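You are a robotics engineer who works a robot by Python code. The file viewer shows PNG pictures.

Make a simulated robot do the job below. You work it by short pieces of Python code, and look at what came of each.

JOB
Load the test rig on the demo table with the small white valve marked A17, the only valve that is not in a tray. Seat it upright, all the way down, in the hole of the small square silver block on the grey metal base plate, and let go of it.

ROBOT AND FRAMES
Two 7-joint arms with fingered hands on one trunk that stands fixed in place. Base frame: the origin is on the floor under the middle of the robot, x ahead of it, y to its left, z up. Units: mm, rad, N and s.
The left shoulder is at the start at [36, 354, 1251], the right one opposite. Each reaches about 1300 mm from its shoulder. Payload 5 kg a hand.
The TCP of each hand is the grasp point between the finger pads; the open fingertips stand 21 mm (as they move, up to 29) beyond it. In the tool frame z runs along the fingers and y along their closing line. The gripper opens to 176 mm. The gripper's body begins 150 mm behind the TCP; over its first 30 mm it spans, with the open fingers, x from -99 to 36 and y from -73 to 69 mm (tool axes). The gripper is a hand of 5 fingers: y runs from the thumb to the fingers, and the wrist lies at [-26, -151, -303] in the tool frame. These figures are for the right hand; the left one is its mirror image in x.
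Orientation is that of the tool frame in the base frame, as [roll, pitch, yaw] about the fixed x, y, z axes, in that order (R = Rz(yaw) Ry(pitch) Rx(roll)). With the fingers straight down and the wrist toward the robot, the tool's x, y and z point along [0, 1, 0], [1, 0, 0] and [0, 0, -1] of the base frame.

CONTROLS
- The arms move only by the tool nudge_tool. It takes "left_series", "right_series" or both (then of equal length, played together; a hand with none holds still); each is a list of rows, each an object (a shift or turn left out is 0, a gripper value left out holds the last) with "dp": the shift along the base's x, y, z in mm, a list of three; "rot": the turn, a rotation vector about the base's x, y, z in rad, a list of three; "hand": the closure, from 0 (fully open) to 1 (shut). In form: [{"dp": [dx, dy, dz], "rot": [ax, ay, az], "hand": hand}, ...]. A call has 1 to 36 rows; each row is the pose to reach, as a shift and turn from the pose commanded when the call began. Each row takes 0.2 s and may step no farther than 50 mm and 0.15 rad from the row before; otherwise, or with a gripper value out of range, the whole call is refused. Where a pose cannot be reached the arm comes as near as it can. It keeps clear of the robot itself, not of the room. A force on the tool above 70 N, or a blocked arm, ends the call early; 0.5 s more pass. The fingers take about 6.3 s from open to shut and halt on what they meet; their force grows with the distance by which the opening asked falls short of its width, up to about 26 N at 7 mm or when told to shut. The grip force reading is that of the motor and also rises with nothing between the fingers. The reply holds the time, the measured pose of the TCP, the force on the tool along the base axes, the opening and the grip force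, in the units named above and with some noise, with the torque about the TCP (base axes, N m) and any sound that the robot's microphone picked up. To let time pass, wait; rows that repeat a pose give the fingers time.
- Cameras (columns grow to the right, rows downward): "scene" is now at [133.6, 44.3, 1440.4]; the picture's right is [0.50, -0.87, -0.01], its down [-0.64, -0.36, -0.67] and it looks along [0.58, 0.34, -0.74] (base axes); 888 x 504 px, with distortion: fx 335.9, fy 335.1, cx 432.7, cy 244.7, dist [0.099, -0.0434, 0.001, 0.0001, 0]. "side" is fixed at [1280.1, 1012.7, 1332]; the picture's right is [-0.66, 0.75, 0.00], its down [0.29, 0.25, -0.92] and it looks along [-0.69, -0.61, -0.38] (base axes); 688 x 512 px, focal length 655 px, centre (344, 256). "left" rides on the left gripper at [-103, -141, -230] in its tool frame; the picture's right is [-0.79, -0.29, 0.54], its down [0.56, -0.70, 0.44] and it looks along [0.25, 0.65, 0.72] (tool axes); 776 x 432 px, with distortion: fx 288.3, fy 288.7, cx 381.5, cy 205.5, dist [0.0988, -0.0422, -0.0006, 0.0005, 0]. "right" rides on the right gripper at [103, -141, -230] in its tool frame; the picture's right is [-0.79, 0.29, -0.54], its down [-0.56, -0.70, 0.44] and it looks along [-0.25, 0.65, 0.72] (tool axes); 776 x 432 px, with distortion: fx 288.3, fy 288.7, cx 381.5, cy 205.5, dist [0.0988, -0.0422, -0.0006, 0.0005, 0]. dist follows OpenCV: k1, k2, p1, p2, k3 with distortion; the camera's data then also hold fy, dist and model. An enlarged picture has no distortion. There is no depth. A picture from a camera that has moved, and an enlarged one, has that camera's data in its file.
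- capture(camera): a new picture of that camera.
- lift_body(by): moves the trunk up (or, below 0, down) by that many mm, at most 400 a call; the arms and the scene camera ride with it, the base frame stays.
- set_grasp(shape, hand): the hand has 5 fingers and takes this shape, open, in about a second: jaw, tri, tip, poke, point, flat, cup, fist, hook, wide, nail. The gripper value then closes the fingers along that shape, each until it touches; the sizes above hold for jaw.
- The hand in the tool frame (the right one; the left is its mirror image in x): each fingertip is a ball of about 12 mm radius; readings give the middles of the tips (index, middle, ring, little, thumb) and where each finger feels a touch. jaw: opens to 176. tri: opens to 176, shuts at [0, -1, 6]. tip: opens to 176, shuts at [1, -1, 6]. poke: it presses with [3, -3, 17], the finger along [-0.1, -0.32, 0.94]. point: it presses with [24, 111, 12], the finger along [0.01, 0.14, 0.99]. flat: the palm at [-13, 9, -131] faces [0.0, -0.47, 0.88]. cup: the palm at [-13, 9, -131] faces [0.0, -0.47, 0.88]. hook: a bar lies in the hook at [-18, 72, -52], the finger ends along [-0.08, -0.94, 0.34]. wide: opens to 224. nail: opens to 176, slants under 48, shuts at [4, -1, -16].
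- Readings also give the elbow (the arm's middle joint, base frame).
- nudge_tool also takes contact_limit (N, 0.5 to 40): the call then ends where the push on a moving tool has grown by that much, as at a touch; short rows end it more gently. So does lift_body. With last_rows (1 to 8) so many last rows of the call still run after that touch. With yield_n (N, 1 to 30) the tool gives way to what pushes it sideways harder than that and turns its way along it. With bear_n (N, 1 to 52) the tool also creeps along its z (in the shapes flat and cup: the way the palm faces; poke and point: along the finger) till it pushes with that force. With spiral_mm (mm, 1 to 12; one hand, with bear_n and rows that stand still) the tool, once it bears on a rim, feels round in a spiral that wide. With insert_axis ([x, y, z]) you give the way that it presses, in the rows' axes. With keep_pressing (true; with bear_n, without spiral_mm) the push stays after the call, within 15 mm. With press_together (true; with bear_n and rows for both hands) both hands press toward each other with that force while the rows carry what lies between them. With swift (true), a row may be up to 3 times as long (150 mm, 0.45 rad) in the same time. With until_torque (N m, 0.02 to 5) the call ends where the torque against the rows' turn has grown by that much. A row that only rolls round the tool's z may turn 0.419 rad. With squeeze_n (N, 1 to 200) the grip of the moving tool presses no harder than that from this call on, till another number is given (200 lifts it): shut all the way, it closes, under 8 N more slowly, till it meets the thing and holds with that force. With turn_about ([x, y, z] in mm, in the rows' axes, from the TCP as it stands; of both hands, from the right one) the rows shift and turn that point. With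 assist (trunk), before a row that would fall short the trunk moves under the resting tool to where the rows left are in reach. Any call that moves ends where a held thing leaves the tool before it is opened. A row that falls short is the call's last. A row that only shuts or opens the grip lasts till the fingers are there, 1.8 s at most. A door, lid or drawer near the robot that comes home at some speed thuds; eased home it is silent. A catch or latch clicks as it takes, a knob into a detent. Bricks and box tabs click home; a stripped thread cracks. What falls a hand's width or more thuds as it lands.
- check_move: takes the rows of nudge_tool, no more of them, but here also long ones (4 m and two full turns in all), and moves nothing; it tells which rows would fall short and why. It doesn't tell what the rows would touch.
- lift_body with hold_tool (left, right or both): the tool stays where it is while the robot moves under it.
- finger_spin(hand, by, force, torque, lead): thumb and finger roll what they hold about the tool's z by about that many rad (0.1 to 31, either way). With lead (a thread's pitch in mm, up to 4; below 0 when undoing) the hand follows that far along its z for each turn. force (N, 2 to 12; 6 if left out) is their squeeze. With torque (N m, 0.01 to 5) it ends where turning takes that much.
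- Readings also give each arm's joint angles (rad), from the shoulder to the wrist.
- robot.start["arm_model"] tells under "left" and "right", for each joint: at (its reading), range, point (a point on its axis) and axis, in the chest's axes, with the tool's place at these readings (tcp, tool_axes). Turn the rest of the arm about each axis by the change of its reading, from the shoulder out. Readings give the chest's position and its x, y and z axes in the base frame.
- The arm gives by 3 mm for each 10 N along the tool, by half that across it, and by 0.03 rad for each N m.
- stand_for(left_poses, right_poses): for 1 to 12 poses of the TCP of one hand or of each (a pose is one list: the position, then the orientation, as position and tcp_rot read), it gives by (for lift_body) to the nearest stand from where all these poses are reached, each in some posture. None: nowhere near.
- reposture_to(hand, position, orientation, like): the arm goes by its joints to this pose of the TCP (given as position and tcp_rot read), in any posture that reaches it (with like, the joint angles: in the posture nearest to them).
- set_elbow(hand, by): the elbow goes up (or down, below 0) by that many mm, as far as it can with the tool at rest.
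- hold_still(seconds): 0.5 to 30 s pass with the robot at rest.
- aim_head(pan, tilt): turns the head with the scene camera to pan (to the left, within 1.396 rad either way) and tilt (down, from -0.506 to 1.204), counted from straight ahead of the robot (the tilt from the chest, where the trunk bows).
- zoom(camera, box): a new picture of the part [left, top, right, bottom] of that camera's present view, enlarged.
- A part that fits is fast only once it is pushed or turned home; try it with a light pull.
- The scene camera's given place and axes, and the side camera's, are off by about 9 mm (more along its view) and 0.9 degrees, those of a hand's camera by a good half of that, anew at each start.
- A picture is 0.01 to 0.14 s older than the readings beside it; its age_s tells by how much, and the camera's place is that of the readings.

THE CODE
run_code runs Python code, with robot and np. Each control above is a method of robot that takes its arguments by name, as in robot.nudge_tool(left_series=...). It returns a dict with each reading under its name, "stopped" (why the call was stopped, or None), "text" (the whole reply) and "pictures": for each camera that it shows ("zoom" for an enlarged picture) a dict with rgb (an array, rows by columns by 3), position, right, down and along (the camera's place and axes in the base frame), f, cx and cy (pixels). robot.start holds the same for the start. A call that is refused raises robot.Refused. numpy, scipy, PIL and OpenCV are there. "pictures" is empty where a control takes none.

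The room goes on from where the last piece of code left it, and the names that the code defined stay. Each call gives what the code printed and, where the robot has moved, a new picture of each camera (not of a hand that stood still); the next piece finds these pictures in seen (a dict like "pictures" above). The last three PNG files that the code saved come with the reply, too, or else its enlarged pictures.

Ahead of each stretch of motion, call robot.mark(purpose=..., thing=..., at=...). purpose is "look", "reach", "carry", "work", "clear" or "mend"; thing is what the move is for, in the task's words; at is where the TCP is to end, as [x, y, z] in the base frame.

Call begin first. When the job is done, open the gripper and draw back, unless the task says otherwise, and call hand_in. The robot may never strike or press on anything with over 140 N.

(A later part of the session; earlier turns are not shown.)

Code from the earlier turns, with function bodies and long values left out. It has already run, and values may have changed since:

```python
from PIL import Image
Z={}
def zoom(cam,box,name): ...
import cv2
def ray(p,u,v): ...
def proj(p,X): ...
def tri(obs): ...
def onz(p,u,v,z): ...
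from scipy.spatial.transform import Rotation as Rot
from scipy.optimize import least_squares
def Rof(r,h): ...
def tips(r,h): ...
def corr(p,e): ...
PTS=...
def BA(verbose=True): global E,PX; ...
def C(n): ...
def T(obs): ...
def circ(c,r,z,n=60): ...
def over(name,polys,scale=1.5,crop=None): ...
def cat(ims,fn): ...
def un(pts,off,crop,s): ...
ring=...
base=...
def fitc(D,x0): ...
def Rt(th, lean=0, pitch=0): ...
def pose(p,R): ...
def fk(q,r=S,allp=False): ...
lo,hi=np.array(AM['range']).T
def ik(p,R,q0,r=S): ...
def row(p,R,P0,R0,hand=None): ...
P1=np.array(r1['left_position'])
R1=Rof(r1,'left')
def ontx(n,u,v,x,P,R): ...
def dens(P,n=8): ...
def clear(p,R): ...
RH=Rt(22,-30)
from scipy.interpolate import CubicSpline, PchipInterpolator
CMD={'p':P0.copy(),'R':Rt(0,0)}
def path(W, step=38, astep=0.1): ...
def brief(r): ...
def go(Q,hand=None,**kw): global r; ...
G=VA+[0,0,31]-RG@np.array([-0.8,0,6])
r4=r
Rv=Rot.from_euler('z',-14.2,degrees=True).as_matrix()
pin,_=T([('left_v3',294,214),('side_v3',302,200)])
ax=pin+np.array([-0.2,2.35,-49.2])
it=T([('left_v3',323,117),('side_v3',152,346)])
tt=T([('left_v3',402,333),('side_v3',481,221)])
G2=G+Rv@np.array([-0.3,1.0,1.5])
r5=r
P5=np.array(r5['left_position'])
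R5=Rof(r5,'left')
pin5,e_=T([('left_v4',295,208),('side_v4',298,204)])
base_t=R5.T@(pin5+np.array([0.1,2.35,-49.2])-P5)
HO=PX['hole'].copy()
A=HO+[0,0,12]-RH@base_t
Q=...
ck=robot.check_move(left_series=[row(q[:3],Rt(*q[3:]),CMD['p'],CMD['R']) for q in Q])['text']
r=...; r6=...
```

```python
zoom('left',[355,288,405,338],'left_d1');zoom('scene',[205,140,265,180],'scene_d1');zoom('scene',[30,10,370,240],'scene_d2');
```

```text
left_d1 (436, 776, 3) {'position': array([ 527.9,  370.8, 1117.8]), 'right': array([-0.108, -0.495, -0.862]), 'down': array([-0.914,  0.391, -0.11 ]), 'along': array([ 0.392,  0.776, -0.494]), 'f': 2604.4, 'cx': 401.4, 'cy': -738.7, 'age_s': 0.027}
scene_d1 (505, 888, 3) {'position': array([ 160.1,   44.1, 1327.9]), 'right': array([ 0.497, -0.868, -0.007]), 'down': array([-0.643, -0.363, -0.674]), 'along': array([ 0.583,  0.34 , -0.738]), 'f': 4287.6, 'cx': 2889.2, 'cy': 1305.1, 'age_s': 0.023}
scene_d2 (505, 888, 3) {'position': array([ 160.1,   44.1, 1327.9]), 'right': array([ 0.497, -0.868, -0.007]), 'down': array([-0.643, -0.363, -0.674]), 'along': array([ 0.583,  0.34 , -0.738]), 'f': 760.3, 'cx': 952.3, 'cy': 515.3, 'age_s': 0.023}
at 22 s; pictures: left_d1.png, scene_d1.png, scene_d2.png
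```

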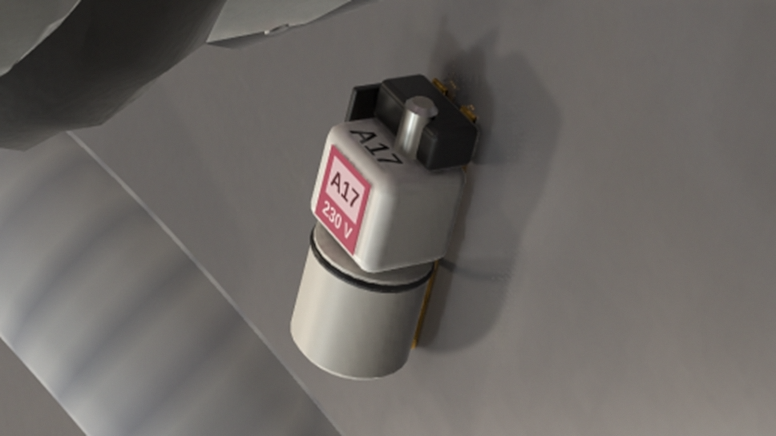

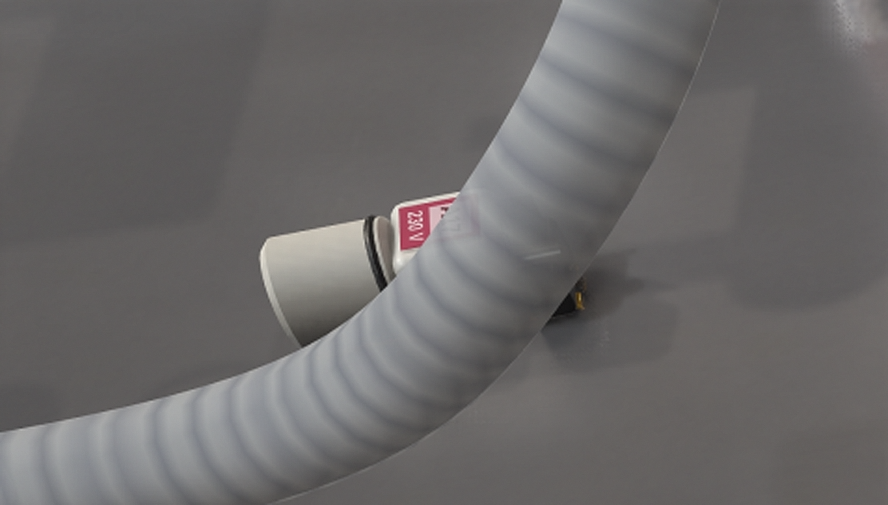

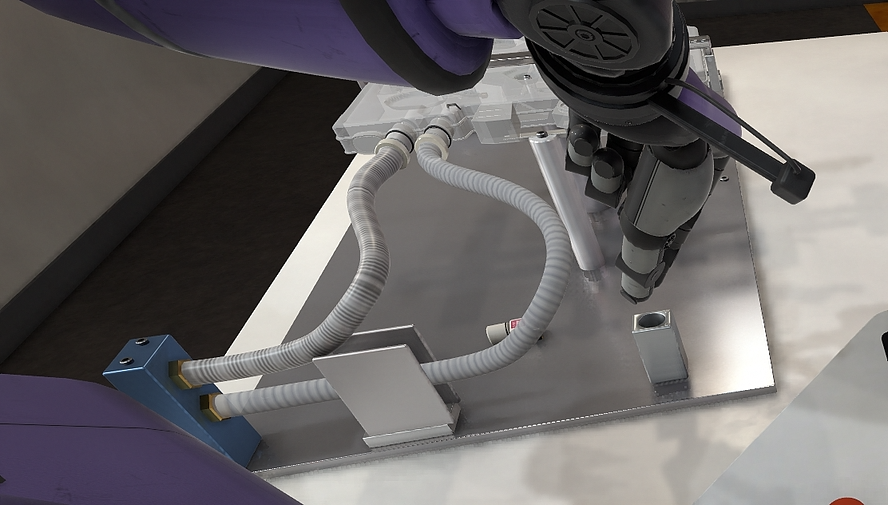

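```python
print('labBL',T([('left_d1',314,211),('scene_d1',398,209)]),'labBR',T([('left_d1',353,255),('scene_d1',401,252)]),'blade',T([('left_d1',468,112),('scene_d1',578,298)]))
for z in (868,870,872): print(onz(C('left_d1'),422,105,z))
for z in (879,881): print([onz(C('left_d1'),u,v,z) for u,v in [(334,143),(373,184),(353,255),(314,211)]])
sc=C('scene_d2')
print('post foot',onz(sc,589,268,859),'post top',T([('scene_d2',542,133),('scene_lhand',676,286),('side_rig',546,286)]))
print('clip',T([('scene_d2',410,345),('scene_rig',381,325),('left_fingers',596,363)]),T([('scene_d2',413,325),('scene_rig',381,310),('left_fingers',528,338)]),onz(sc,453,437,859),onz(sc,367,450,859))
for i in range(2):
    zoom('left',[355,288,405,338],'left_d3');
print(robot.capture(camera='left')['text'])
```

```text
labBL (array([546.357, 804.47 , 881.786]), np.float64(0.42018503425629045)) labBR (array([538.097, 794.093, 880.531]), np.float64(0.32670093900317415)) blade (array([559.048, 781.36 , 862.092]), np.float64(0.5017151883918126))
[561.182 785.836 868.   ]
[560.876 782.508 870.   ]
[560.57 779.18 872.  ]
[array([557.023, 799.   , 879.   ]), array([548.87 , 786.701, 879.   ]), array([538.152, 796.16 , 879.   ]), array([546.557, 808.716, 879.   ])]
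[array([556.738, 795.405, 881.   ]), array([548.654, 783.211, 881.   ]), array([538.027, 792.589, 881.   ]), array([546.361, 805.039, 881.   ])]
post foot [690.136 857.414 859.   ] post top (array([ 696.872,  859.062, 1013.814]), np.float64(1.2546811600208703))
clip (array([410.236, 711.02 , 964.423]), np.float64(6.018003599259274)) (array([438.67 , 750.626, 954.757]), np.float64(1.2958812763666885)) [407.39  725.982 859.   ] [356.174 780.224 859.   ]
left_d3 (436, 776, 3) {'position': array([ 527.9,  370.8, 1117.8]), 'right': array([-0.108, -0.495, -0.862]), 'down': array([-0.914,  0.391, -0.11 ]), 'along': array([ 0.392,  0.776, -0.494]), 'f': 2604.4, 'cx': 401.4, 'cy': -738.7, 'age_s': 0.027}
left_d3 (436, 776, 3) {'position': array([ 527.9,  370.8, 1117.8]), 'right': array([-0.108, -0.495, -0.862]), 'down': array([-0.914,  0.391, -0.11 ]), 'along': array([ 0.392,  0.776, -0.494]), 'f': 2604.4, 'cx': 401.4, 'cy': -738.7, 'age_s': 0.027}
taken
at 22 s; pictures: left_d3.png
```

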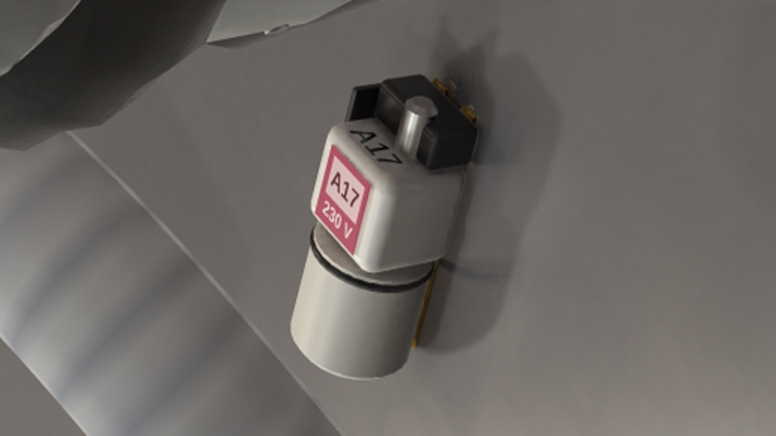

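```python
print('earlier picture',onz(C('left_v5'),288,357,871.5),onz(C('left_v5'),255,371,881))
def curve(P,n=300):
    P=np.array(P,float);t=np.arange(len(P));return CubicSpline(t,P)(np.linspace(0,t[-1],n))
def match(nA,ptsA,nB,cvB,chk=None):
    a,b=C(nA),C(nB);out=[]
    for q in ptsA:
        t=min((tri([(a,*q),(b,*w)]) for w in curve(cvB)),key=lambda t:np.linalg.norm(t[1][0]));out.append(t[0])
        print(t[0].round(1),np.linalg.norm(t[1][0]).round(1),[proj(C(c),t[0]).round() for c in chk])
    return np.array(out)
h2s=[(358,175),(341,198),(343,230),(352,262),(346,293),(322,320),(285,333),(230,343)]
match('left_fingers',[(440,326),(470,331),(500,350),(517,380),(523,420)],'scene_rig',h2s,['side_rig','scene_d2'])
print('ports',T([('scene_rig',361,163),('scene_d2',399,141)]),T([('scene_rig',390,158),('scene_d2',437,137)]))
print('manifold ports',T([('scene_rig',222,347),('scene_d2',188,373)]),T([('scene_rig',240,369),('scene_d2',217,406)]))
zoom('left',[200,230,500,432],'left_d4');zoom('side',[440,300,688,512],'side_d4')
Image.fromarray(Z['scene_rig']['rgb']).crop((150,20,680,440)).resize((1590,1260),Image.LANCZOS).save('big.png')
```

```text
earlier picture [564.892 788.641 871.5  ] [561.318 802.085 881.   ]
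[ 458.1  789.4 1022.2] 0.1 [array([576.,  67.]), array([364., 234.])]
[ 446.9  771.2 1017.5] 0.0 [array([549.,  61.]), array([367., 250.])]
[ 431.2  761.5 1001.2] 0.1 [array([538.,  75.]), array([368., 279.])]
[412.8 764.4 983.7] 0.0 [array([549.,  93.]), array([357., 307.])]
[391.8 777.5 966.8] 0.2 [array([578., 114.]), array([336., 332.])]
ports (array([ 591.145,  939.507, 1025.984]), np.float64(1.1208404129332796)) (array([ 621.946,  922.424, 1023.147]), np.float64(0.05816967177143289))
manifold ports (array([303.695, 850.736, 955.522]), np.float64(0.48298999488606775)) (array([302.93 , 850.232, 921.492]), np.float64(0.4786195786548599))
left_d4 (436, 776, 3) {'position': array([ 527.9,  370.8, 1117.8]), 'right': array([-0.108, -0.495, -0.862]), 'down': array([-0.914,  0.391, -0.11 ]), 'along': array([ 0.392,  0.776, -0.494]), 'f': 650.1, 'cx': 455.1, 'cy': -53.7, 'age_s': 0.027}
side_d4 (512, 688, 3) {'position': array([1280.1, 1012.7, 1332. ]), 'right': array([-0.663,  0.748,  0.   ]), 'down': array([ 0.287,  0.254, -0.924]), 'along': array([-0.691, -0.613, -0.383]), 'f': 1581.4, 'cx': -142.8, 'cy': -106.3, 'age_s': 0.029}
at 22 s; pictures: left_d4.png, side_d4.png, big.png
```

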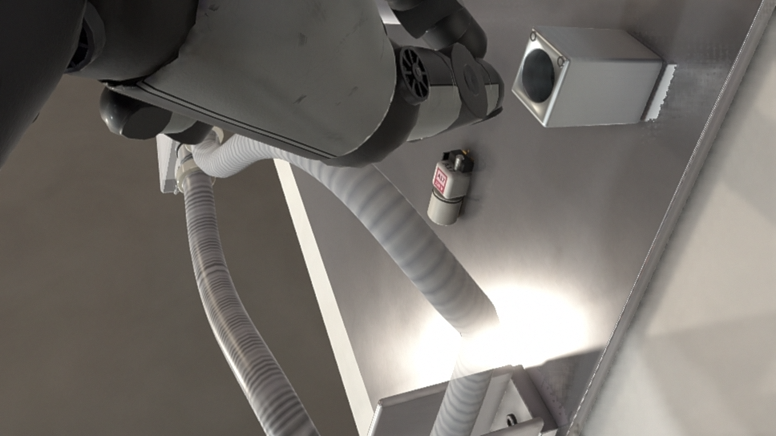

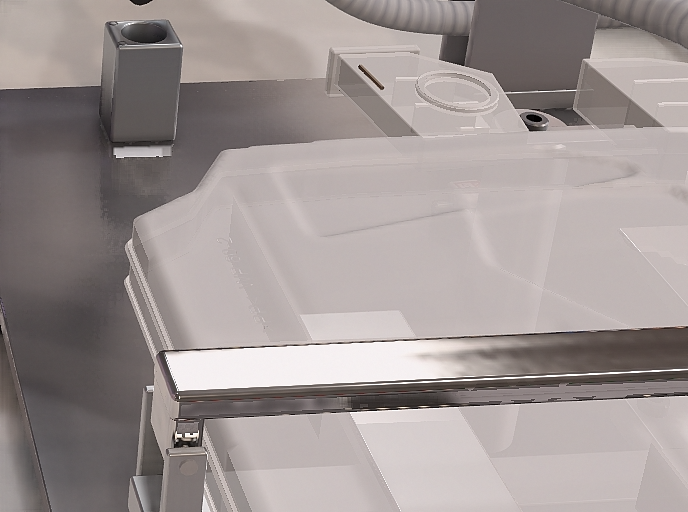

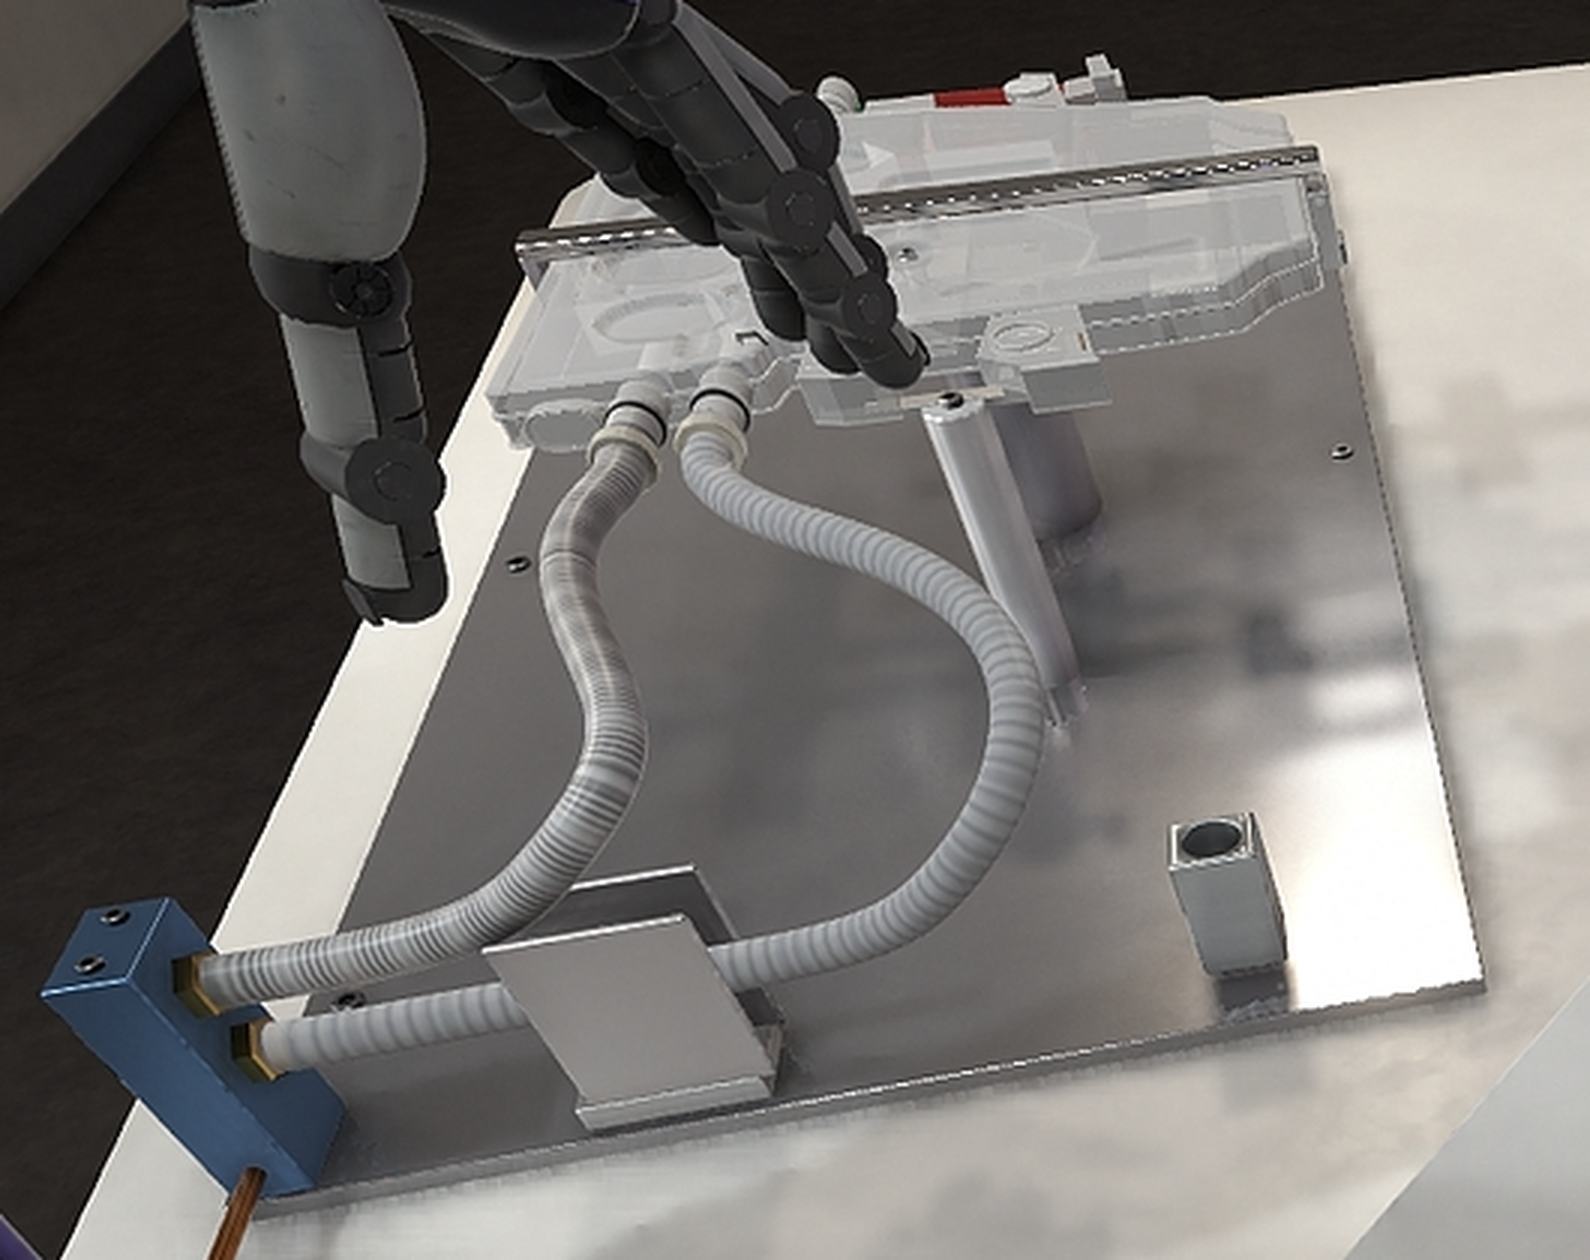

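```python
# valve model from the first (upright) views; frame: x to the back, y to the black plate, z up
up={'pin':PTS['pin'][:4],
'labTL':[('scene_valve',413,230),('left_valve',357,226),('right_valve',318,171)],
'labTR':[('scene_valve',450,245),('left_valve',421,190),('right_valve',370,222)],
'labBR':[('scene_valve',447,293),('left_valve',440,247),('right_valve',361,274)],
'labBL':[('scene_valve',412,278),('left_valve',378,284),('right_valve',311,224)],
'blade1':[('scene_valve',467,171),('left_valve',325,131),('right_valve',426,111),('side_valve',282,168)],
'blade2':[('scene_valve',494,183),('left_valve',368,105),('right_valve',462,148),('side_valve',265,137)],
'plate':[('scene_valve',415,191),('right_valve',331,112),('side_valve',383,178)]}
b_=fitc(base,[1020,450,850,11])[0];g_=fitc(ring,[1020,450,870,11])[0];print(b_,g_)
VM={k:(T(o)[0]-b_[:3])@Rv for k,o in up.items()};print(VM)
RING=g_[2]-b_[2]
def fitvalve(obs,ringp,basep,p0,Rg):
    def f(x):
        R=Rot.from_rotvec(x[3:]).as_matrix()@Rg;out=[]
        for k,n,u,v in obs:
            c=C(n);X=x[:3]+R@VM[k];out+=list((proj(c,X)-[u,v])*((X-c['position'])@c['along'])/c['f'])
        for pts,h,rad in((ringp,RING,11.25),(basep,0,10.92)):
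            for n,u,v in pts:
                c=C(n);cv=proj(c,x[:3]+circ([0,0],rad,h,720)@R.T);out.append(np.linalg.norm(cv-[u,v],axis=1).min()*((x[:3]-c['position'])@c['along'])/c['f'])
        return out
    s=least_squares(f,np.r_[p0,0,0,0],x_scale=[1,1,1,.03,.03,.03],diff_step=None);return s.x[:3],Rot.from_rotvec(s.x[3:]).as_matrix()@Rg,np.std(s.fun)
zv=np.array([.743,-.669,0]);xv=np.array([0,0,-1.]);Rg=np.c_[xv,np.cross(zv,xv),zv]
VB,VR,e_=fitvalve([('pin','left_d1',422,104),('labTL','left_d1',333,143),('labTR','left_d1',373,184),('labBR','left_d1',353,256),('labBL','left_d1',314,212),('plate','left_d1',352,87),('blade2','left_d1',468,112),('blade1','left_d1',440,85),('labBL','scene_d1',398,209),('labBR','scene_d1',401,252),('blade2','scene_d1',578,298)],
[('left_d1',312,240),('left_d1',335,272),('left_d1',385,289),('left_d1',425,278),('scene_d1',369,225),('scene_d1',375,265)],[('left_d1',292,335),('left_d1',325,371),('left_d1',370,379),('scene_d1',261,260),('scene_d1',275,312)],[525.5,814.4,871],Rg)
print(VB,VR,e_)
print('plate z from block foot', [T([('scene_block',573,376),('left_block',499,404),('side_block',226,305)])])
sc=C('scene_d2')
print('hose2 top',[onz(sc,u,v,1024).round() for u,v in [(393,155),(370,176),(361,196),(364,220)]],'hose1 top',[onz(sc,u,v,1023).round() for u,v in [(430,150),(440,168),(480,184),(520,198)]])
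sr=C('scene_rig')
print('housing edge',[onz(sr,150+u/3,20+v/3,z).round() for u,v,z in [(1030,412,1010),(1112,402,1010),(1098,355,1008),(1240,328,1008),(1315,292,1008),(815,422,1008),(510,448,1008)]])
print('clip',[onz(sr,150+u/3,20+v/3,955).round() for u,v in [(483,950),(683,917),(693,867),(575,887)]])
print(robot.zoom(camera='side',box=[320,0,560,330]).keys())
zoom('side',[320,0,560,330],'side_h2');zoom('scene',[200,0,400,190],'scene_h2');
```

```text
[1019.094  450.059  851.424   10.88 ] [1019.225  450.209  869.988   11.246]
{'pin': array([ 0.696, -2.113, 49.23 ]), 'labTL': array([-9.905,  6.284, 37.631]), 'labTR': array([-9.937, -6.845, 37.769]), 'labBR': array([-9.85 , -6.666, 23.551]), 'labBL': array([-9.422,  6.449, 22.991]), 'blade1': array([ 9.663,  4.445, 47.943]), 'blade2': array([ 9.734, -4.901, 47.919]), 'plate': array([-3.846, 11.618, 44.648])}
[525.102 815.701 870.893] [[ 0.077  0.646  0.759]
 [ 0.073  0.756 -0.651]
 [-0.994  0.105  0.011]] 0.3817486315325582
plate z from block foot [(array([576.878, 602.6  , 852.61 ]), np.float64(21.40023086286758))]
hose2 top [array([ 570.,  918., 1024.]), array([ 529.,  891., 1024.]), array([ 499.,  858., 1024.]), array([ 472.,  810., 1024.])] hose1 top [array([ 597.,  899., 1023.]), array([ 575.,  851., 1023.]), array([ 570.,  785., 1023.]), array([ 568.,  727., 1023.])]
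housing edge [array([ 710.,  821., 1010.]), array([ 736.,  794., 1010.]), array([ 772.,  839., 1008.]), array([ 829.,  797., 1008.]), array([ 880.,  792., 1008.]), array([ 656.,  907., 1008.]), array([ 569., 1013., 1008.])]
clip [array([365., 779., 955.]), array([416., 728., 955.]), array([438., 751., 955.]), array([407., 781., 955.])]
dict_keys(['stopped', 'text', '1.55 times; it has an f, cx and cy of its own', 'pictures'])
side_h2 (512, 688, 3) {'position': array([1280.1, 1012.7, 1332. ]), 'right': array([-0.663,  0.748,  0.   ]), 'down': array([ 0.287,  0.254, -0.924]), 'along': array([-0.691, -0.613, -0.383]), 'f': 1015.9, 'cx': 195.1, 'cy': 397.2, 'age_s': 0.029}
scene_h2 (505, 888, 3) {'position': array([ 160.1,   44.1, 1327.9]), 'right': array([ 0.497, -0.868, -0.007]), 'down': array([-0.643, -0.363, -0.674]), 'along': array([ 0.583,  0.34 , -0.738]), 'f': 923.3, 'cx': 795.8, 'cy': 650.3, 'age_s': 0.023}
at 22 s; pictures: side_h2.png, scene_h2.png
```

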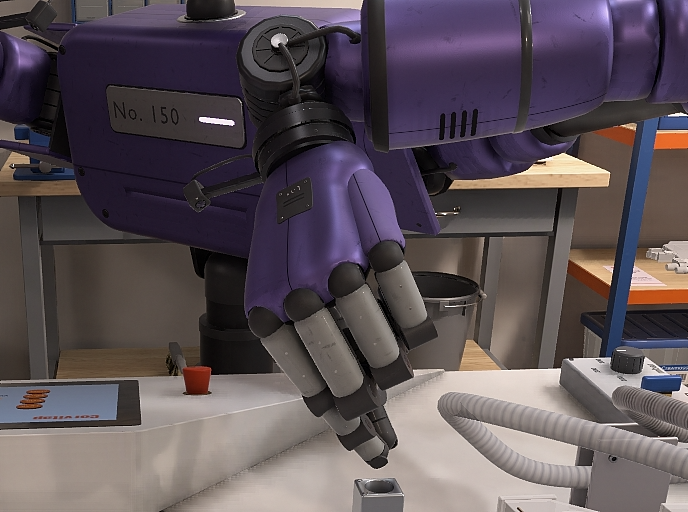

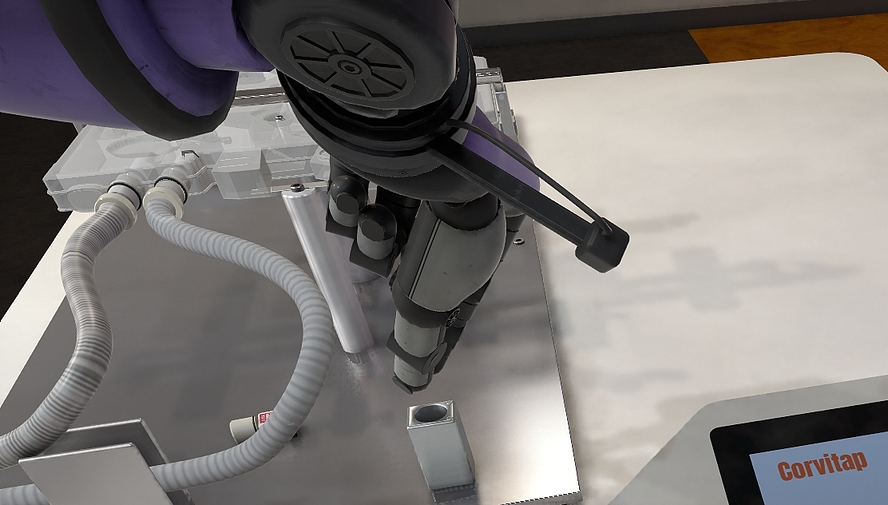

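```python
Z['side_r4']=r4['pictures']['side'];Z['side_r5']=r5['pictures']['side'];Z['scene_r1']=Z['scene_h1']
# present tool pose from the hand camera's data
def toolpose(p):
    B=np.array([p['right'],p['down'],p['along']]).T;q=r4['pictures']['left'];B4=np.array([q['right'],q['down'],q['along']]).T
    M=B@B4.T;U,_,Vt=np.linalg.svd(M);M=U@Vt
    return p['position']+M@(np.array(r4['left_position'])-q['position']),M@Rof(r4,'left')
P6,R6=toolpose(Z['left_d4']);print(P6,Rot.from_matrix(R6).as_euler('xyz'))
P4=np.array(r4['left_position']);R4=Rof(r4,'left')
def ttri(obs):
    A=np.zeros((3,3));b=np.zeros(3)
    for n,u,v,P,R in obs:
        o,d=ray(C(n),u,v);o=R.T@(o-P);d=R.T@d;M=np.eye(3)-np.outer(d,d);A+=M;b+=M@o
    return np.linalg.solve(A,b)
def onty(n,u,v,y,P,R):
    o,d=ray(C(n),u,v);o=R.T@(o-P);d=R.T@d;return o+d*(y-o[1])/d[1]
for nm,u,v,y in [('iMCP',268,325,58),('mMCP',305,308,58),('rMCP',347,282,55),('lMCP',386,258,48),('iPIP',322,396,60),('mPIP',357,400,60),('rPIP',393,372,58),('lPIP',418,335,50),('iDIP',353,437,42),('flange',305,135,-105),('wrist',285,65,-151),('cam',196,197,-141)]:
    print(nm,onty('side_h2',u,v,y,P6,R6).round())
def mkhand(g):
    return np.vstack([dens(x,6) for x in [
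[(-18,56,-135,18),(-10,48+g*.4,-60,19),(-5,20+g*.85,-17,18),(-2,g,6,12.5)],
[(-2,-40,-165,27),(0,-38-g*.3,-125,28),(0,-36-g*.4,-87,21),(0,-18-g*.8,-29,19),(0,-g,6,12.5)],
[(17,58,-135,18),(17,60,-53,19),(16,11,-49,18),(16,-6,-80,12)],
[(54,55,-137,18),(50,58,-60,19),(45,8,-65,18),(44,-12,-97,12)],
[(88,48,-140,17),(80,48,-80,19),(70,5,-78,17),(65,-14,-108,12)],
[(-8,40,-152,26),(0,-20,-190,30),(15,-70,-225,34)],
[(35,40,-155,28),(35,-20,-190,32),(26,-70,-225,36)],
[(78,35,-155,26),(62,-20,-190,30),(38,-70,-225,34)],
[(26,-90,-238,46),(26,-151,-303,52)],
[(-15,-105,-250,10),(-108,-146,-238,10)],[(-106,-146,-238,18),(-103,-141,-230,18)]]])
def drawhand(n,P,R,Hn,s=1.6):
    p=C(n);im=Image.fromarray(p['rgb']);im=im.resize((int(im.width*s),int(im.height*s)),Image.LANCZOS);m=np.zeros((im.height,im.width),np.uint8)
    for h in Hn:
        X=P+R@h[:3];u=proj(p,X)*s;rr=h[3]*p['f']/((X-p['position'])@p['along'])*s;cv2.circle(m,(int(u[0]),int(u[1])),int(rr),255,-1)
    a=np.array(im);cs_,_=cv2.findContours(m,cv2.RETR_LIST,cv2.CHAIN_APPROX_NONE);cv2.drawContours(a,cs_,-1,(0,255,0),1);return Image.fromarray(a)
cat([drawhand('side_h2',P6,R6,mkhand(18)).crop((250,0,800,820)),drawhand('side_r4',P4,R4,mkhand(35)).crop((0,0,500,820)),drawhand('scene_h2',P6,R6,mkhand(18)).crop((380,0,1050,800))],'hm.png')
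```

```text
Traceback (most recent call last):
  File "code30", line 2, in <module>
    Z['side_r4']=r4['pictures']['side'];Z['side_r5']=r5['pictures']['side'];Z['scene_r1']=Z['scene_h1']
                 ~~~~~~~~~~~~~~^^^^^^^^
KeyError: 'side'
at 22 s; pictures: none, as the robot has not moved
```

```python
def toolpose(p):
    B=np.array([p['right'],p['down'],p['along']]).T;q=Z['left_v3'];B4=np.array([q['right'],q['down'],q['along']]).T
    M=B@B4.T;U,_,Vt=np.linalg.svd(M);M=U@Vt
    return p['position']+M@(np.array(r4['left_position'])-q['position']),M@Rof(r4,'left')
P6,R6=toolpose(Z['left_d4']);print(P6,Rot.from_matrix(R6).as_euler('xyz'))
P4=np.array(r4['left_position']);R4=Rof(r4,'left')
def onty(n,u,v,y,P,R):
    o,d=ray(C(n),u,v);o=R.T@(o-P);d=R.T@d;return o+d*(y-o[1])/d[1]
for nm,u,v,y in [('iMCP',268,325,58),('mMCP',305,308,58),('rMCP',347,282,55),('lMCP',386,258,48),('iPIP',322,396,60),('mPIP',357,400,60),('rPIP',393,372,58),('lPIP',418,335,50),('iDIP',353,437,42),('flange',305,135,-105),('wrist',285,65,-151),('cam',196,197,-141)]:
    print(nm,onty('side_h2',u,v,y,P6,R6).round())
def mkhand(g):
    return np.vstack([dens(x,6) for x in [
[(-18,56,-135,18),(-10,48+g*.4,-60,19),(-5,20+g*.85,-17,18),(-2,g,6,12.5)],
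[(-2,-40,-165,27),(0,-38-g*.3,-125,28),(0,-36-g*.4,-87,21),(0,-18-g*.8,-29,19),(0,-g,6,12.5)],
[(17,58,-135,18),(17,60,-53,19),(16,11,-49,18),(16,-6,-80,12)],
[(54,55,-137,18),(50,58,-60,19),(45,8,-65,18),(44,-12,-97,12)],
[(86,48,-142,17),(80,48,-80,19),(70,5,-78,17),(65,-14,-108,12)],
[(-8,40,-152,26),(0,-20,-190,30),(15,-70,-225,34)],
[(35,40,-155,28),(35,-20,-190,32),(26,-70,-225,36)],
[(76,35,-155,26),(62,-20,-190,30),(38,-70,-225,34)],
[(26,-90,-238,46),(26,-151,-303,52)],
[(-15,-105,-250,10),(-108,-146,-238,10)],[(-106,-146,-238,18),(-103,-141,-230,18)]]])
def drawhand(n,P,R,Hn,s=1.6):
    p=C(n);im=Image.fromarray(p['rgb']);im=im.resize((int(im.width*s),int(im.height*s)),Image.LANCZOS);m=np.zeros((im.height,im.width),np.uint8)
    for h in Hn:
        X=P+R@h[:3];u=proj(p,X)*s;rr=h[3]*p['f']/((X-p['position'])@p['along'])*s;cv2.circle(m,(int(u[0]),int(u[1])),int(rr),255,-1)
    a=np.array(im);cs_,_=cv2.findContours(m,cv2.RETR_LIST,cv2.CHAIN_APPROX_NONE);cv2.drawContours(a,cs_,-1,(0,255,0),1);return Image.fromarray(a)
cat([drawhand('side_h2',P6,R6,mkhand(18)).crop((250,0,800,820)),drawhand('scene_h1',P1,R1,mkhand(100),1.2).crop((0,0,760,600)),drawhand('scene_h2',P6,R6,mkhand(18)).crop((380,0,1050,800))],'hm.png')
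```

```text
[583.615 612.297 969.792] [ 3.139 -0.52   1.954]
iMCP [ -17.   58. -135.]
mMCP [  17.   58. -136.]
rMCP [  55.   55. -140.]
lMCP [  88.   48. -143.]
iPIP [ -4.  60. -66.]
mPIP [ 21.  60. -52.]
rPIP [ 56.  58. -62.]
lPIP [ 84.  50. -80.]
iDIP [ -3.  42. -19.]
flange [  31. -105. -250.]
wrist [  30. -151. -313.]
cam [-103. -141. -246.]
at 22 s; pictures: hm.png
```

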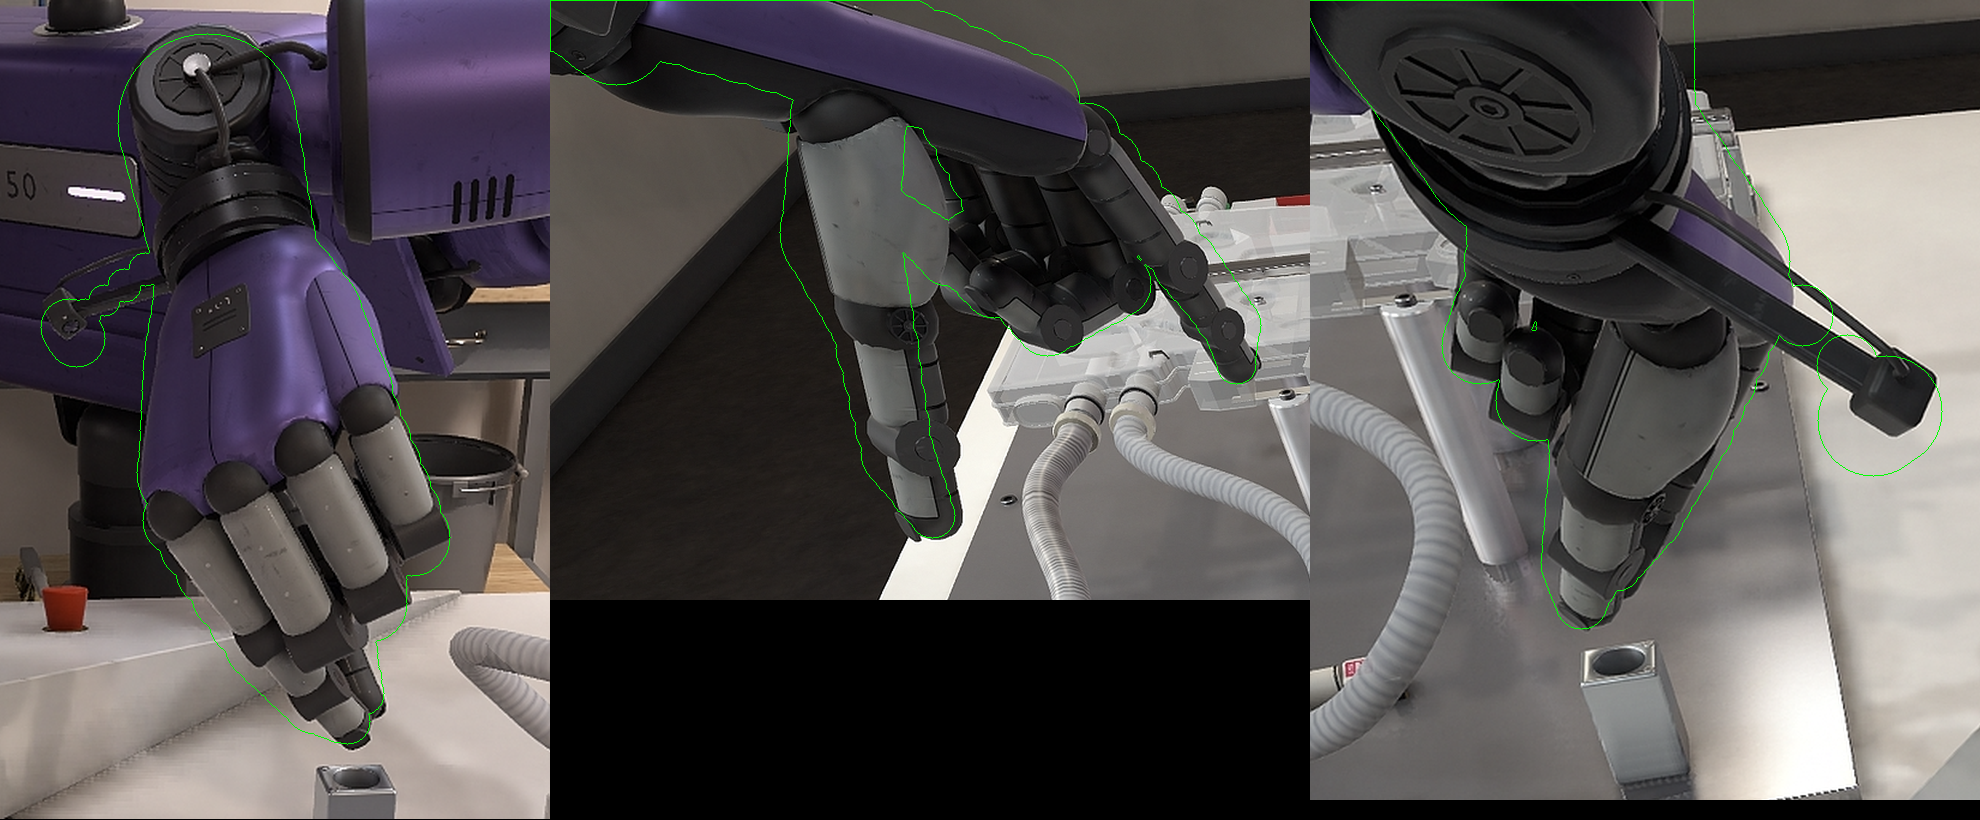

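```python
hose1=curve([[622,922,1023],[597,899,1023],[578,855,1023],[573,820,1022],[573,780,1022],[572,728.5,1019.4],[561.7,687.5,1012.6],[539,658,999],[516,648,980.5],[494,657,956],[472,682,933],[445,720,917],[380,780,915],[303,850,921]],140)
hose2=curve([[591,939,1026],[570,918,1024],[529,891,1024],[499,858,1024],[472,810,1024],[447,771,1017.5],[431,761.5,1001],[413,764,984],[392,777.5,967],[304,851,955]],90)
Rw=Rot.from_euler('z',45,degrees=True).as_matrix()
def uv(x,y): return (np.array([x,y,0])@Rw)[:2]
def boxd(W,a,b,z0,z1):
    a=uv(*a);b=uv(*b);l=np.r_[np.minimum(a,b),z0];h=np.r_[np.maximum(a,b),z1];U=W@Rw
    return np.linalg.norm(np.maximum(0,np.maximum(l-U,U-h)),axis=1)
def envd(W,rad,tipmask=None):
    d={}
    d['hose1']=np.linalg.norm(W[:,None]-hose1[None],axis=2).min(1)-12
    d['hose2']=np.linalg.norm(W[:,None]-hose2[None],axis=2).min(1)-12
    d['block']=boxd(W,(581.5-24,617.8),(581.5+24,617.8),859,922)
    d['post']=np.hypot(np.linalg.norm(W[:,:2]-[696,859],axis=1),np.maximum(0,W[:,2]-1015))-17
    d['hous']=np.minimum.reduce([boxd(W,(710,821),(790,845),1003,1040),boxd(W,(560,1000),(1050,950),1003,1060) if False else boxd(W,(580,1030),(1050,960),1003,1055),boxd(W,(656,907),(760,860),1003,1040)])
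    d['clip']=boxd(W,(360,779),(442,751),859,957)
    d['cons']=boxd(W,(640,415),(780,-210),850,945)
    z=W[:,2]-np.where(W[:,0]-W[:,1]<140,859.5,850)
    if tipmask is not None: z=np.where(tipmask,999,z)
    d['plate']=z
    return {k:int(round((v-rad).min())) for k,v in d.items()}
def hclear(p,R,g=32):
    Hn=mkhand(g);return envd(p+Hn[:,:3]@R.T,Hn[:,3],Hn[:,2]>-45)
def armclear(q,rr):
    X,R,P=fk(q,rr,True);W=np.linspace(P[4],P[5],12)[:10]+[12,0,-4];return min(envd(W,68).values())
TIP=np.array([-2,0,6.])
VG=VB+VR[:,2]*31+[0,0,1.5];print(VG)
q6=np.array(r6['left_joint angles'])
for th in (30,40,49.4,60):
  for ln in (-45,-50,-55,-60,-65):
    R=Rt(th,ln);p=VG-R@TIP;q,e_=ik(p-[12,0,-4],R,q6,r6);print(th,ln,hclear(p,R),q.round(2),round(e_),armclear(q,r6))
print(fk(q6,r6)[0],r6['left_position'])
```

```text
[548.634 795.533 872.735]
30 -45 {'hose1': -14, 'hose2': 65, 'block': 45, 'post': 64, 'hous': 79, 'clip': 62, 'cons': 118, 'plate': 30} [-0.62  1.77  0.62  2.22  0.74 -1.84  1.  ] 0 74
30 -50 {'hose1': -7, 'hose2': 73, 'block': 32, 'post': 64, 'hous': 79, 'clip': 63, 'cons': 108, 'plate': 26} [-0.64  1.86  0.57  2.21  0.74 -1.86  1.04] 0 68
30 -55 {'hose1': -2, 'hose2': 81, 'block': 19, 'post': 65, 'hous': 80, 'clip': 64, 'cons': 103, 'plate': 22} [-0.67  1.94  0.53  2.2   0.75 -1.89  1.07] 0 63
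30 -60 {'hose1': 4, 'hose2': 89, 'block': 6, 'post': 66, 'hous': 82, 'clip': 65, 'cons': 99, 'plate': 17} [-0.71  2.02  0.51  2.19  0.76 -1.92  1.1 ] 0 58
30 -65 {'hose1': 13, 'hose2': 97, 'block': -7, 'post': 67, 'hous': 86, 'clip': 65, 'cons': 89, 'plate': 3} [-0.76  2.09  0.49  2.17  0.76 -1.95  1.12] 0 54
40 -45 {'hose1': -3, 'hose2': 63, 'block': 42, 'post': 57, 'hous': 66, 'clip': 69, 'cons': 93, 'plate': 30} [-0.66  1.88  0.63  2.13  0.88 -1.89  1.16] 0 69
40 -50 {'hose1': 1, 'hose2': 73, 'block': 32, 'post': 57, 'hous': 68, 'clip': 70, 'cons': 83, 'plate': 26} [-0.7   1.96  0.6   2.11  0.89 -1.91  1.17] 0 64
40 -55 {'hose1': 4, 'hose2': 82, 'block': 22, 'post': 58, 'hous': 67, 'clip': 71, 'cons': 77, 'plate': 22} [-0.74  2.02  0.58  2.08  0.9  -1.94  1.18] 0 59
40 -60 {'hose1': 9, 'hose2': 91, 'block': 12, 'post': 58, 'hous': 68, 'clip': 72, 'cons': 74, 'plate': 17} [-0.78  2.09  0.57  2.06  0.91 -1.97  1.19] 0 54
40 -65 {'hose1': 16, 'hose2': 100, 'block': 5, 'post': 58, 'hous': 71, 'clip': 72, 'cons': 68, 'plate': 3} [-0.83  2.15  0.55  2.04  0.92 -2.    1.19] 0 50
49.4 -45 {'hose1': -6, 'hose2': 56, 'block': 46, 'post': 49, 'hous': 53, 'clip': 75, 'cons': 95, 'plate': 30} [-0.72  1.96  0.65  2.03  1.   -1.93  1.27] 0 67
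49.4 -50 {'hose1': 0, 'hose2': 65, 'block': 37, 'post': 48, 'hous': 54, 'clip': 75, 'cons': 87, 'plate': 26} [-0.76  2.02  0.64  2.    1.01 -1.96  1.27] 0 63
49.4 -55 {'hose1': 5, 'hose2': 75, 'block': 30, 'post': 48, 'hous': 54, 'clip': 75, 'cons': 83, 'plate': 22} [-0.8   2.08  0.63  1.97  1.02 -1.98  1.26] 0 58
49.4 -60 {'hose1': 12, 'hose2': 85, 'block': 25, 'post': 48, 'hous': 53, 'clip': 75, 'cons': 81, 'plate': 17} [-0.82  2.15  0.59  1.94  1.05 -2.    1.26] 0 56
49.4 -65 {'hose1': 21, 'hose2': 95, 'block': 21, 'post': 48, 'hous': 54, 'clip': 75, 'cons': 73, 'plate': 3} [-0.84  2.23  0.53  1.9   1.08 -2.    1.26] 0 55
60 -45 {'hose1': -11, 'hose2': 48, 'block': 55, 'post': 36, 'hous': 41, 'clip': 79, 'cons': 124, 'plate': 30} [-0.77  2.02  0.68  1.9   1.12 -1.98  1.38] 0 67
60 -50 {'hose1': -2, 'hose2': 57, 'block': 50, 'post': 35, 'hous': 40, 'clip': 79, 'cons': 121, 'plate': 26} [-0.8   2.09  0.66  1.87  1.14 -2.    1.36] 0 64
60 -55 {'hose1': 7, 'hose2': 66, 'block': 46, 'post': 35, 'hous': 37, 'clip': 79, 'cons': 120, 'plate': 22} [-0.82  2.16  0.6   1.83  1.18 -2.    1.35] 0 63
60 -60 {'hose1': 14, 'hose2': 75, 'block': 44, 'post': 35, 'hous': 37, 'clip': 79, 'cons': 119, 'plate': 17} [-0.84  2.23  0.55  1.79  1.22 -2.    1.33] 0 63
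60 -65 {'hose1': 22, 'hose2': 84, 'block': 43, 'post': 34, 'hous': 38, 'clip': 79, 'cons': 105, 'plate': 12} [-0.87  2.3   0.51  1.75  1.25 -2.    1.31] 0 64
[568.467 611.794 978.352] [583.3, 613.3, 969.7]
at 22 s; pictures: none, as the robot has not moved
```

```python
def chest(by):
    # by relative to the start
    pit=np.interp(by,[-110,0,200],[0.149,0.079,0.0]);x=np.interp(by,[-110,0,200],[51.5,34,15])
    return {'chest position':[x,0,1251+by],'chest axes':Rot.from_euler('y',pit).as_matrix().T}
OFF=np.array([15,0,-8.])
def sols(p,R,rr,q0):
    # sweep the elbow: best joint margin
    best=None
    def f(q):
        X,Rr=fk(q,rr);m=np.minimum(q-lo,hi-q);return np.r_[X+OFF-p,300*Rot.from_matrix(Rr@R.T).as_rotvec(),0.3*(q-q0),8*np.maximum(0,0.5-m)]
    s=least_squares(f,np.clip(q0,lo+.02,hi-.02),bounds=(lo+.01,hi-.01));return s.x,np.linalg.norm(s.fun[:6])
R=Rt(49.4,-60);p=VG-R@TIP
for by in (-110,0,100,200):
    q,e_=sols(p,R,chest(by),q6);print(by,q.round(2),round(e_,1),armclear(q,chest(by)))
for th in range(-150,61,15):
    R=Rt(th,30);p=HO+[0,0,15]-R@TIP
    print(th,min(min(hclear(p+[0,0,dz],R).items(),key=lambda t:t[1] if t[0]!='block' else 99)[::-1] for dz in (0,30,60)),[(sols(p,R,chest(by),q6)[0].round(2),round(sols(p,R,chest(by),q6)[1])) for by in (0,)])
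```

```text
-110 [-0.66  2.35  0.29  1.95  1.23 -1.78  1.37] 0.1 83
0 [-0.97  2.4   0.33  1.84  1.2  -1.69  1.48] 0.1 92
100 [-1.14  2.56  0.21  1.74  1.28 -1.47  1.6 ] 12.0 106
200 [-1.14  2.56  0.08  1.8   1.23 -1.21  1.69] 87.5 157
-150 (31, 'hose1') [(array([-0.97,  2.48,  0.5 ,  1.43,  2.39, -1.78, -2.13]), 0)]
-135 (39, 'hose1') [(array([-1.02,  2.42,  0.55,  1.32,  2.49, -1.8 , -1.98]), 0)]
-120 (31, 'hose1') [(array([-1.05,  2.34,  0.6 ,  1.25,  2.57, -1.79, -1.81]), 0)]
-105 (23, 'hose1') [(array([-1.06,  2.25,  0.64,  1.23,  2.63, -1.74, -1.63]), 0)]
-90 (14, 'hose1') [(array([-1.04,  2.15,  0.65,  1.25,  2.68, -1.65, -1.45]), 0)]
-75 (5, 'hose1') [(array([-0.99,  2.04,  0.65,  1.31,  2.69, -1.52, -1.26]), 0)]
-60 (-5, 'hose1') [(array([-0.89,  1.91,  0.62,  1.41,  2.66, -1.37, -1.06]), 0)]
-45 (-16, 'hose1') [(array([-0.74,  1.75,  0.56,  1.53,  2.55, -1.22, -0.81]), 0)]
-30 (-27, 'hose1') [(array([-0.64,  1.55,  0.62,  1.68,  2.3 , -1.12, -0.47]), 0)]
-15 (-28, 'hose1') [(array([-0.12,  1.12,  0.49,  1.83,  1.76, -1.35, -0.  ]), 0)]
0 (-31, 'hose1') [(array([-0.36,  1.1 ,  0.68,  1.99,  1.61, -1.2 ,  0.28]), 0)]
15 (-25, 'hose1') [(array([-0.51,  1.07,  0.79,  2.14,  1.39, -1.11,  0.63]), 0)]
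30 (-28, 'hose1') [(array([-0.59,  1.05,  0.82,  2.29,  1.11, -1.12,  1.03]), 0)]
45 (-25, 'hose1') [(array([-0.59,  1.07,  0.77,  2.41,  0.84, -1.24,  1.43]), 0)]
60 (-23, 'hose1') [(array([-0.57,  1.18,  0.66,  2.49,  0.65, -1.43,  1.85]), 0)]
at 22 s; pictures: none, as the robot has not moved
```

```python
TH=float(np.degrees(np.arctan2(VR[1,2],VR[0,2]))+90);print(TH)
RL=Rt(TH,-60);GL=VG-RL@TIP;dv=VR[:,2]*[1,1,0];print(GL)
PRE=GL+dv*55+[0,0,14]
W=[[*CMD['p'],22,-30],[625,640,968,28,-36],[645,695,935,40,-48],[625,730,903,47,-57],[*PRE,TH,-60]]
Q=path(W,step=20,astep=0.07)
for q in Q: print(q.round(),hclear(q[:3],Rt(*q[3:])))
Q2=path([[*PRE,TH,-60],[*(GL+dv*20+[0,0,6]),TH,-60],[*(GL+[0,0,3]),TH,-60]],step=12)
for q in Q2: print(q.round(),hclear(q[:3],Rt(*q[3:])))
CMD['R']=Rof(r6,'left')
print(robot.check_move(left_series=[row(q[:3],Rt(*q[3:]),CMD['p'],CMD['R']) for q in np.vstack([Q,Q2])])['text'])
```

```text
49.401768524346735
[551.821 792.802 877.467]
[589. 615. 970.  22. -30.] {'hose1': 34, 'hose2': 172, 'block': 31, 'post': 184, 'hous': 157, 'clip': 172, 'cons': 158, 'plate': 131}
[596. 619. 970.  23. -31.] {'hose1': 36, 'hose2': 176, 'block': 30, 'post': 179, 'hous': 150, 'clip': 175, 'cons': 153, 'plate': 131}
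[604. 623. 969.  24. -32.] {'hose1': 39, 'hose2': 180, 'block': 30, 'post': 174, 'hous': 142, 'clip': 179, 'cons': 148, 'plate': 130}
[613. 629. 969.  26. -34.] {'hose1': 42, 'hose2': 185, 'block': 29, 'post': 167, 'hous': 133, 'clip': 181, 'cons': 142, 'plate': 129}
[622. 636. 968.  27. -35.] {'hose1': 44, 'hose2': 187, 'block': 29, 'post': 159, 'hous': 123, 'clip': 184, 'cons': 135, 'plate': 127}
[628. 644. 967.  29. -37.] {'hose1': 46, 'hose2': 187, 'block': 28, 'post': 151, 'hous': 113, 'clip': 184, 'cons': 126, 'plate': 125}
[634. 655. 963.  31. -39.] {'hose1': 48, 'hose2': 187, 'block': 27, 'post': 140, 'hous': 102, 'clip': 183, 'cons': 113, 'plate': 119}
[639. 667. 955.  34. -42.] {'hose1': 51, 'hose2': 188, 'block': 28, 'post': 127, 'hous': 89, 'clip': 182, 'cons': 95, 'plate': 109}
[643. 680. 946.  37. -45.] {'hose1': 55, 'hose2': 188, 'block': 30, 'post': 114, 'hous': 76, 'clip': 181, 'cons': 76, 'plate': 98}
[645. 692. 937.  39. -47.] {'hose1': 60, 'hose2': 188, 'block': 30, 'post': 102, 'hous': 64, 'clip': 179, 'cons': 63, 'plate': 87}
[644. 703. 928.  42. -50.] {'hose1': 61, 'hose2': 187, 'block': 30, 'post': 92, 'hous': 56, 'clip': 174, 'cons': 54, 'plate': 76}
[639. 713. 918.  44. -53.] {'hose1': 58, 'hose2': 185, 'block': 29, 'post': 83, 'hous': 51, 'clip': 167, 'cons': 49, 'plate': 64}
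[632. 722. 909.  46. -55.] {'hose1': 54, 'hose2': 177, 'block': 30, 'post': 75, 'hous': 50, 'clip': 159, 'cons': 51, 'plate': 53}
[625. 730. 903.  47. -57.] {'hose1': 50, 'hose2': 168, 'block': 30, 'post': 67, 'hous': 49, 'clip': 150, 'cons': 57, 'plate': 45}
[618. 738. 899.  48. -58.] {'hose1': 45, 'hose2': 160, 'block': 31, 'post': 61, 'hous': 47, 'clip': 142, 'cons': 62, 'plate': 40}
[611. 744. 896.  49. -59.] {'hose1': 40, 'hose2': 151, 'block': 30, 'post': 57, 'hous': 47, 'clip': 134, 'cons': 64, 'plate': 36}
[604. 750. 893.  49. -60.] {'hose1': 35, 'hose2': 144, 'block': 29, 'post': 54, 'hous': 47, 'clip': 126, 'cons': 66, 'plate': 33}
[598. 754. 892.  49. -60.] {'hose1': 31, 'hose2': 138, 'block': 28, 'post': 52, 'hous': 47, 'clip': 120, 'cons': 66, 'plate': 32}
[594. 757. 891.  49. -60.] {'hose1': 28, 'hose2': 133, 'block': 28, 'post': 51, 'hous': 48, 'clip': 115, 'cons': 65, 'plate': 31}
[590. 760. 890.  49. -60.] {'hose1': 26, 'hose2': 129, 'block': 27, 'post': 51, 'hous': 48, 'clip': 111, 'cons': 66, 'plate': 30}
[584. 765. 888.  49. -60.] {'hose1': 22, 'hose2': 122, 'block': 26, 'post': 49, 'hous': 49, 'clip': 105, 'cons': 66, 'plate': 28}
[577. 771. 886.  49. -60.] {'hose1': 19, 'hose2': 113, 'block': 26, 'post': 48, 'hous': 49, 'clip': 97, 'cons': 68, 'plate': 26}
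[569. 778. 884.  49. -60.] {'hose1': 16, 'hose2': 104, 'block': 25, 'post': 48, 'hous': 50, 'clip': 90, 'cons': 71, 'plate': 24}
[561. 785. 882.  49. -60.] {'hose1': 13, 'hose2': 95, 'block': 25, 'post': 47, 'hous': 51, 'clip': 83, 'cons': 75, 'plate': 22}
[555. 790. 881.  49. -60.] {'hose1': 11, 'hose2': 88, 'block': 25, 'post': 47, 'hous': 52, 'clip': 78, 'cons': 79, 'plate': 21}
[552. 793. 880.  49. -60.] {'hose1': 10, 'hose2': 84, 'block': 26, 'post': 48, 'hous': 52, 'clip': 75, 'cons': 81, 'plate': 20}
every row is in reach
left fingertips at the last pose, as now bent (base frame): [[556.0, 806.0, 874.0], [597.0, 745.0, 935.0], [592.0, 743.0, 967.0], [589.0, 741.0, 989.0], [541.0, 787.0, 877.0]]
at 22 s; pictures: scene, side
```

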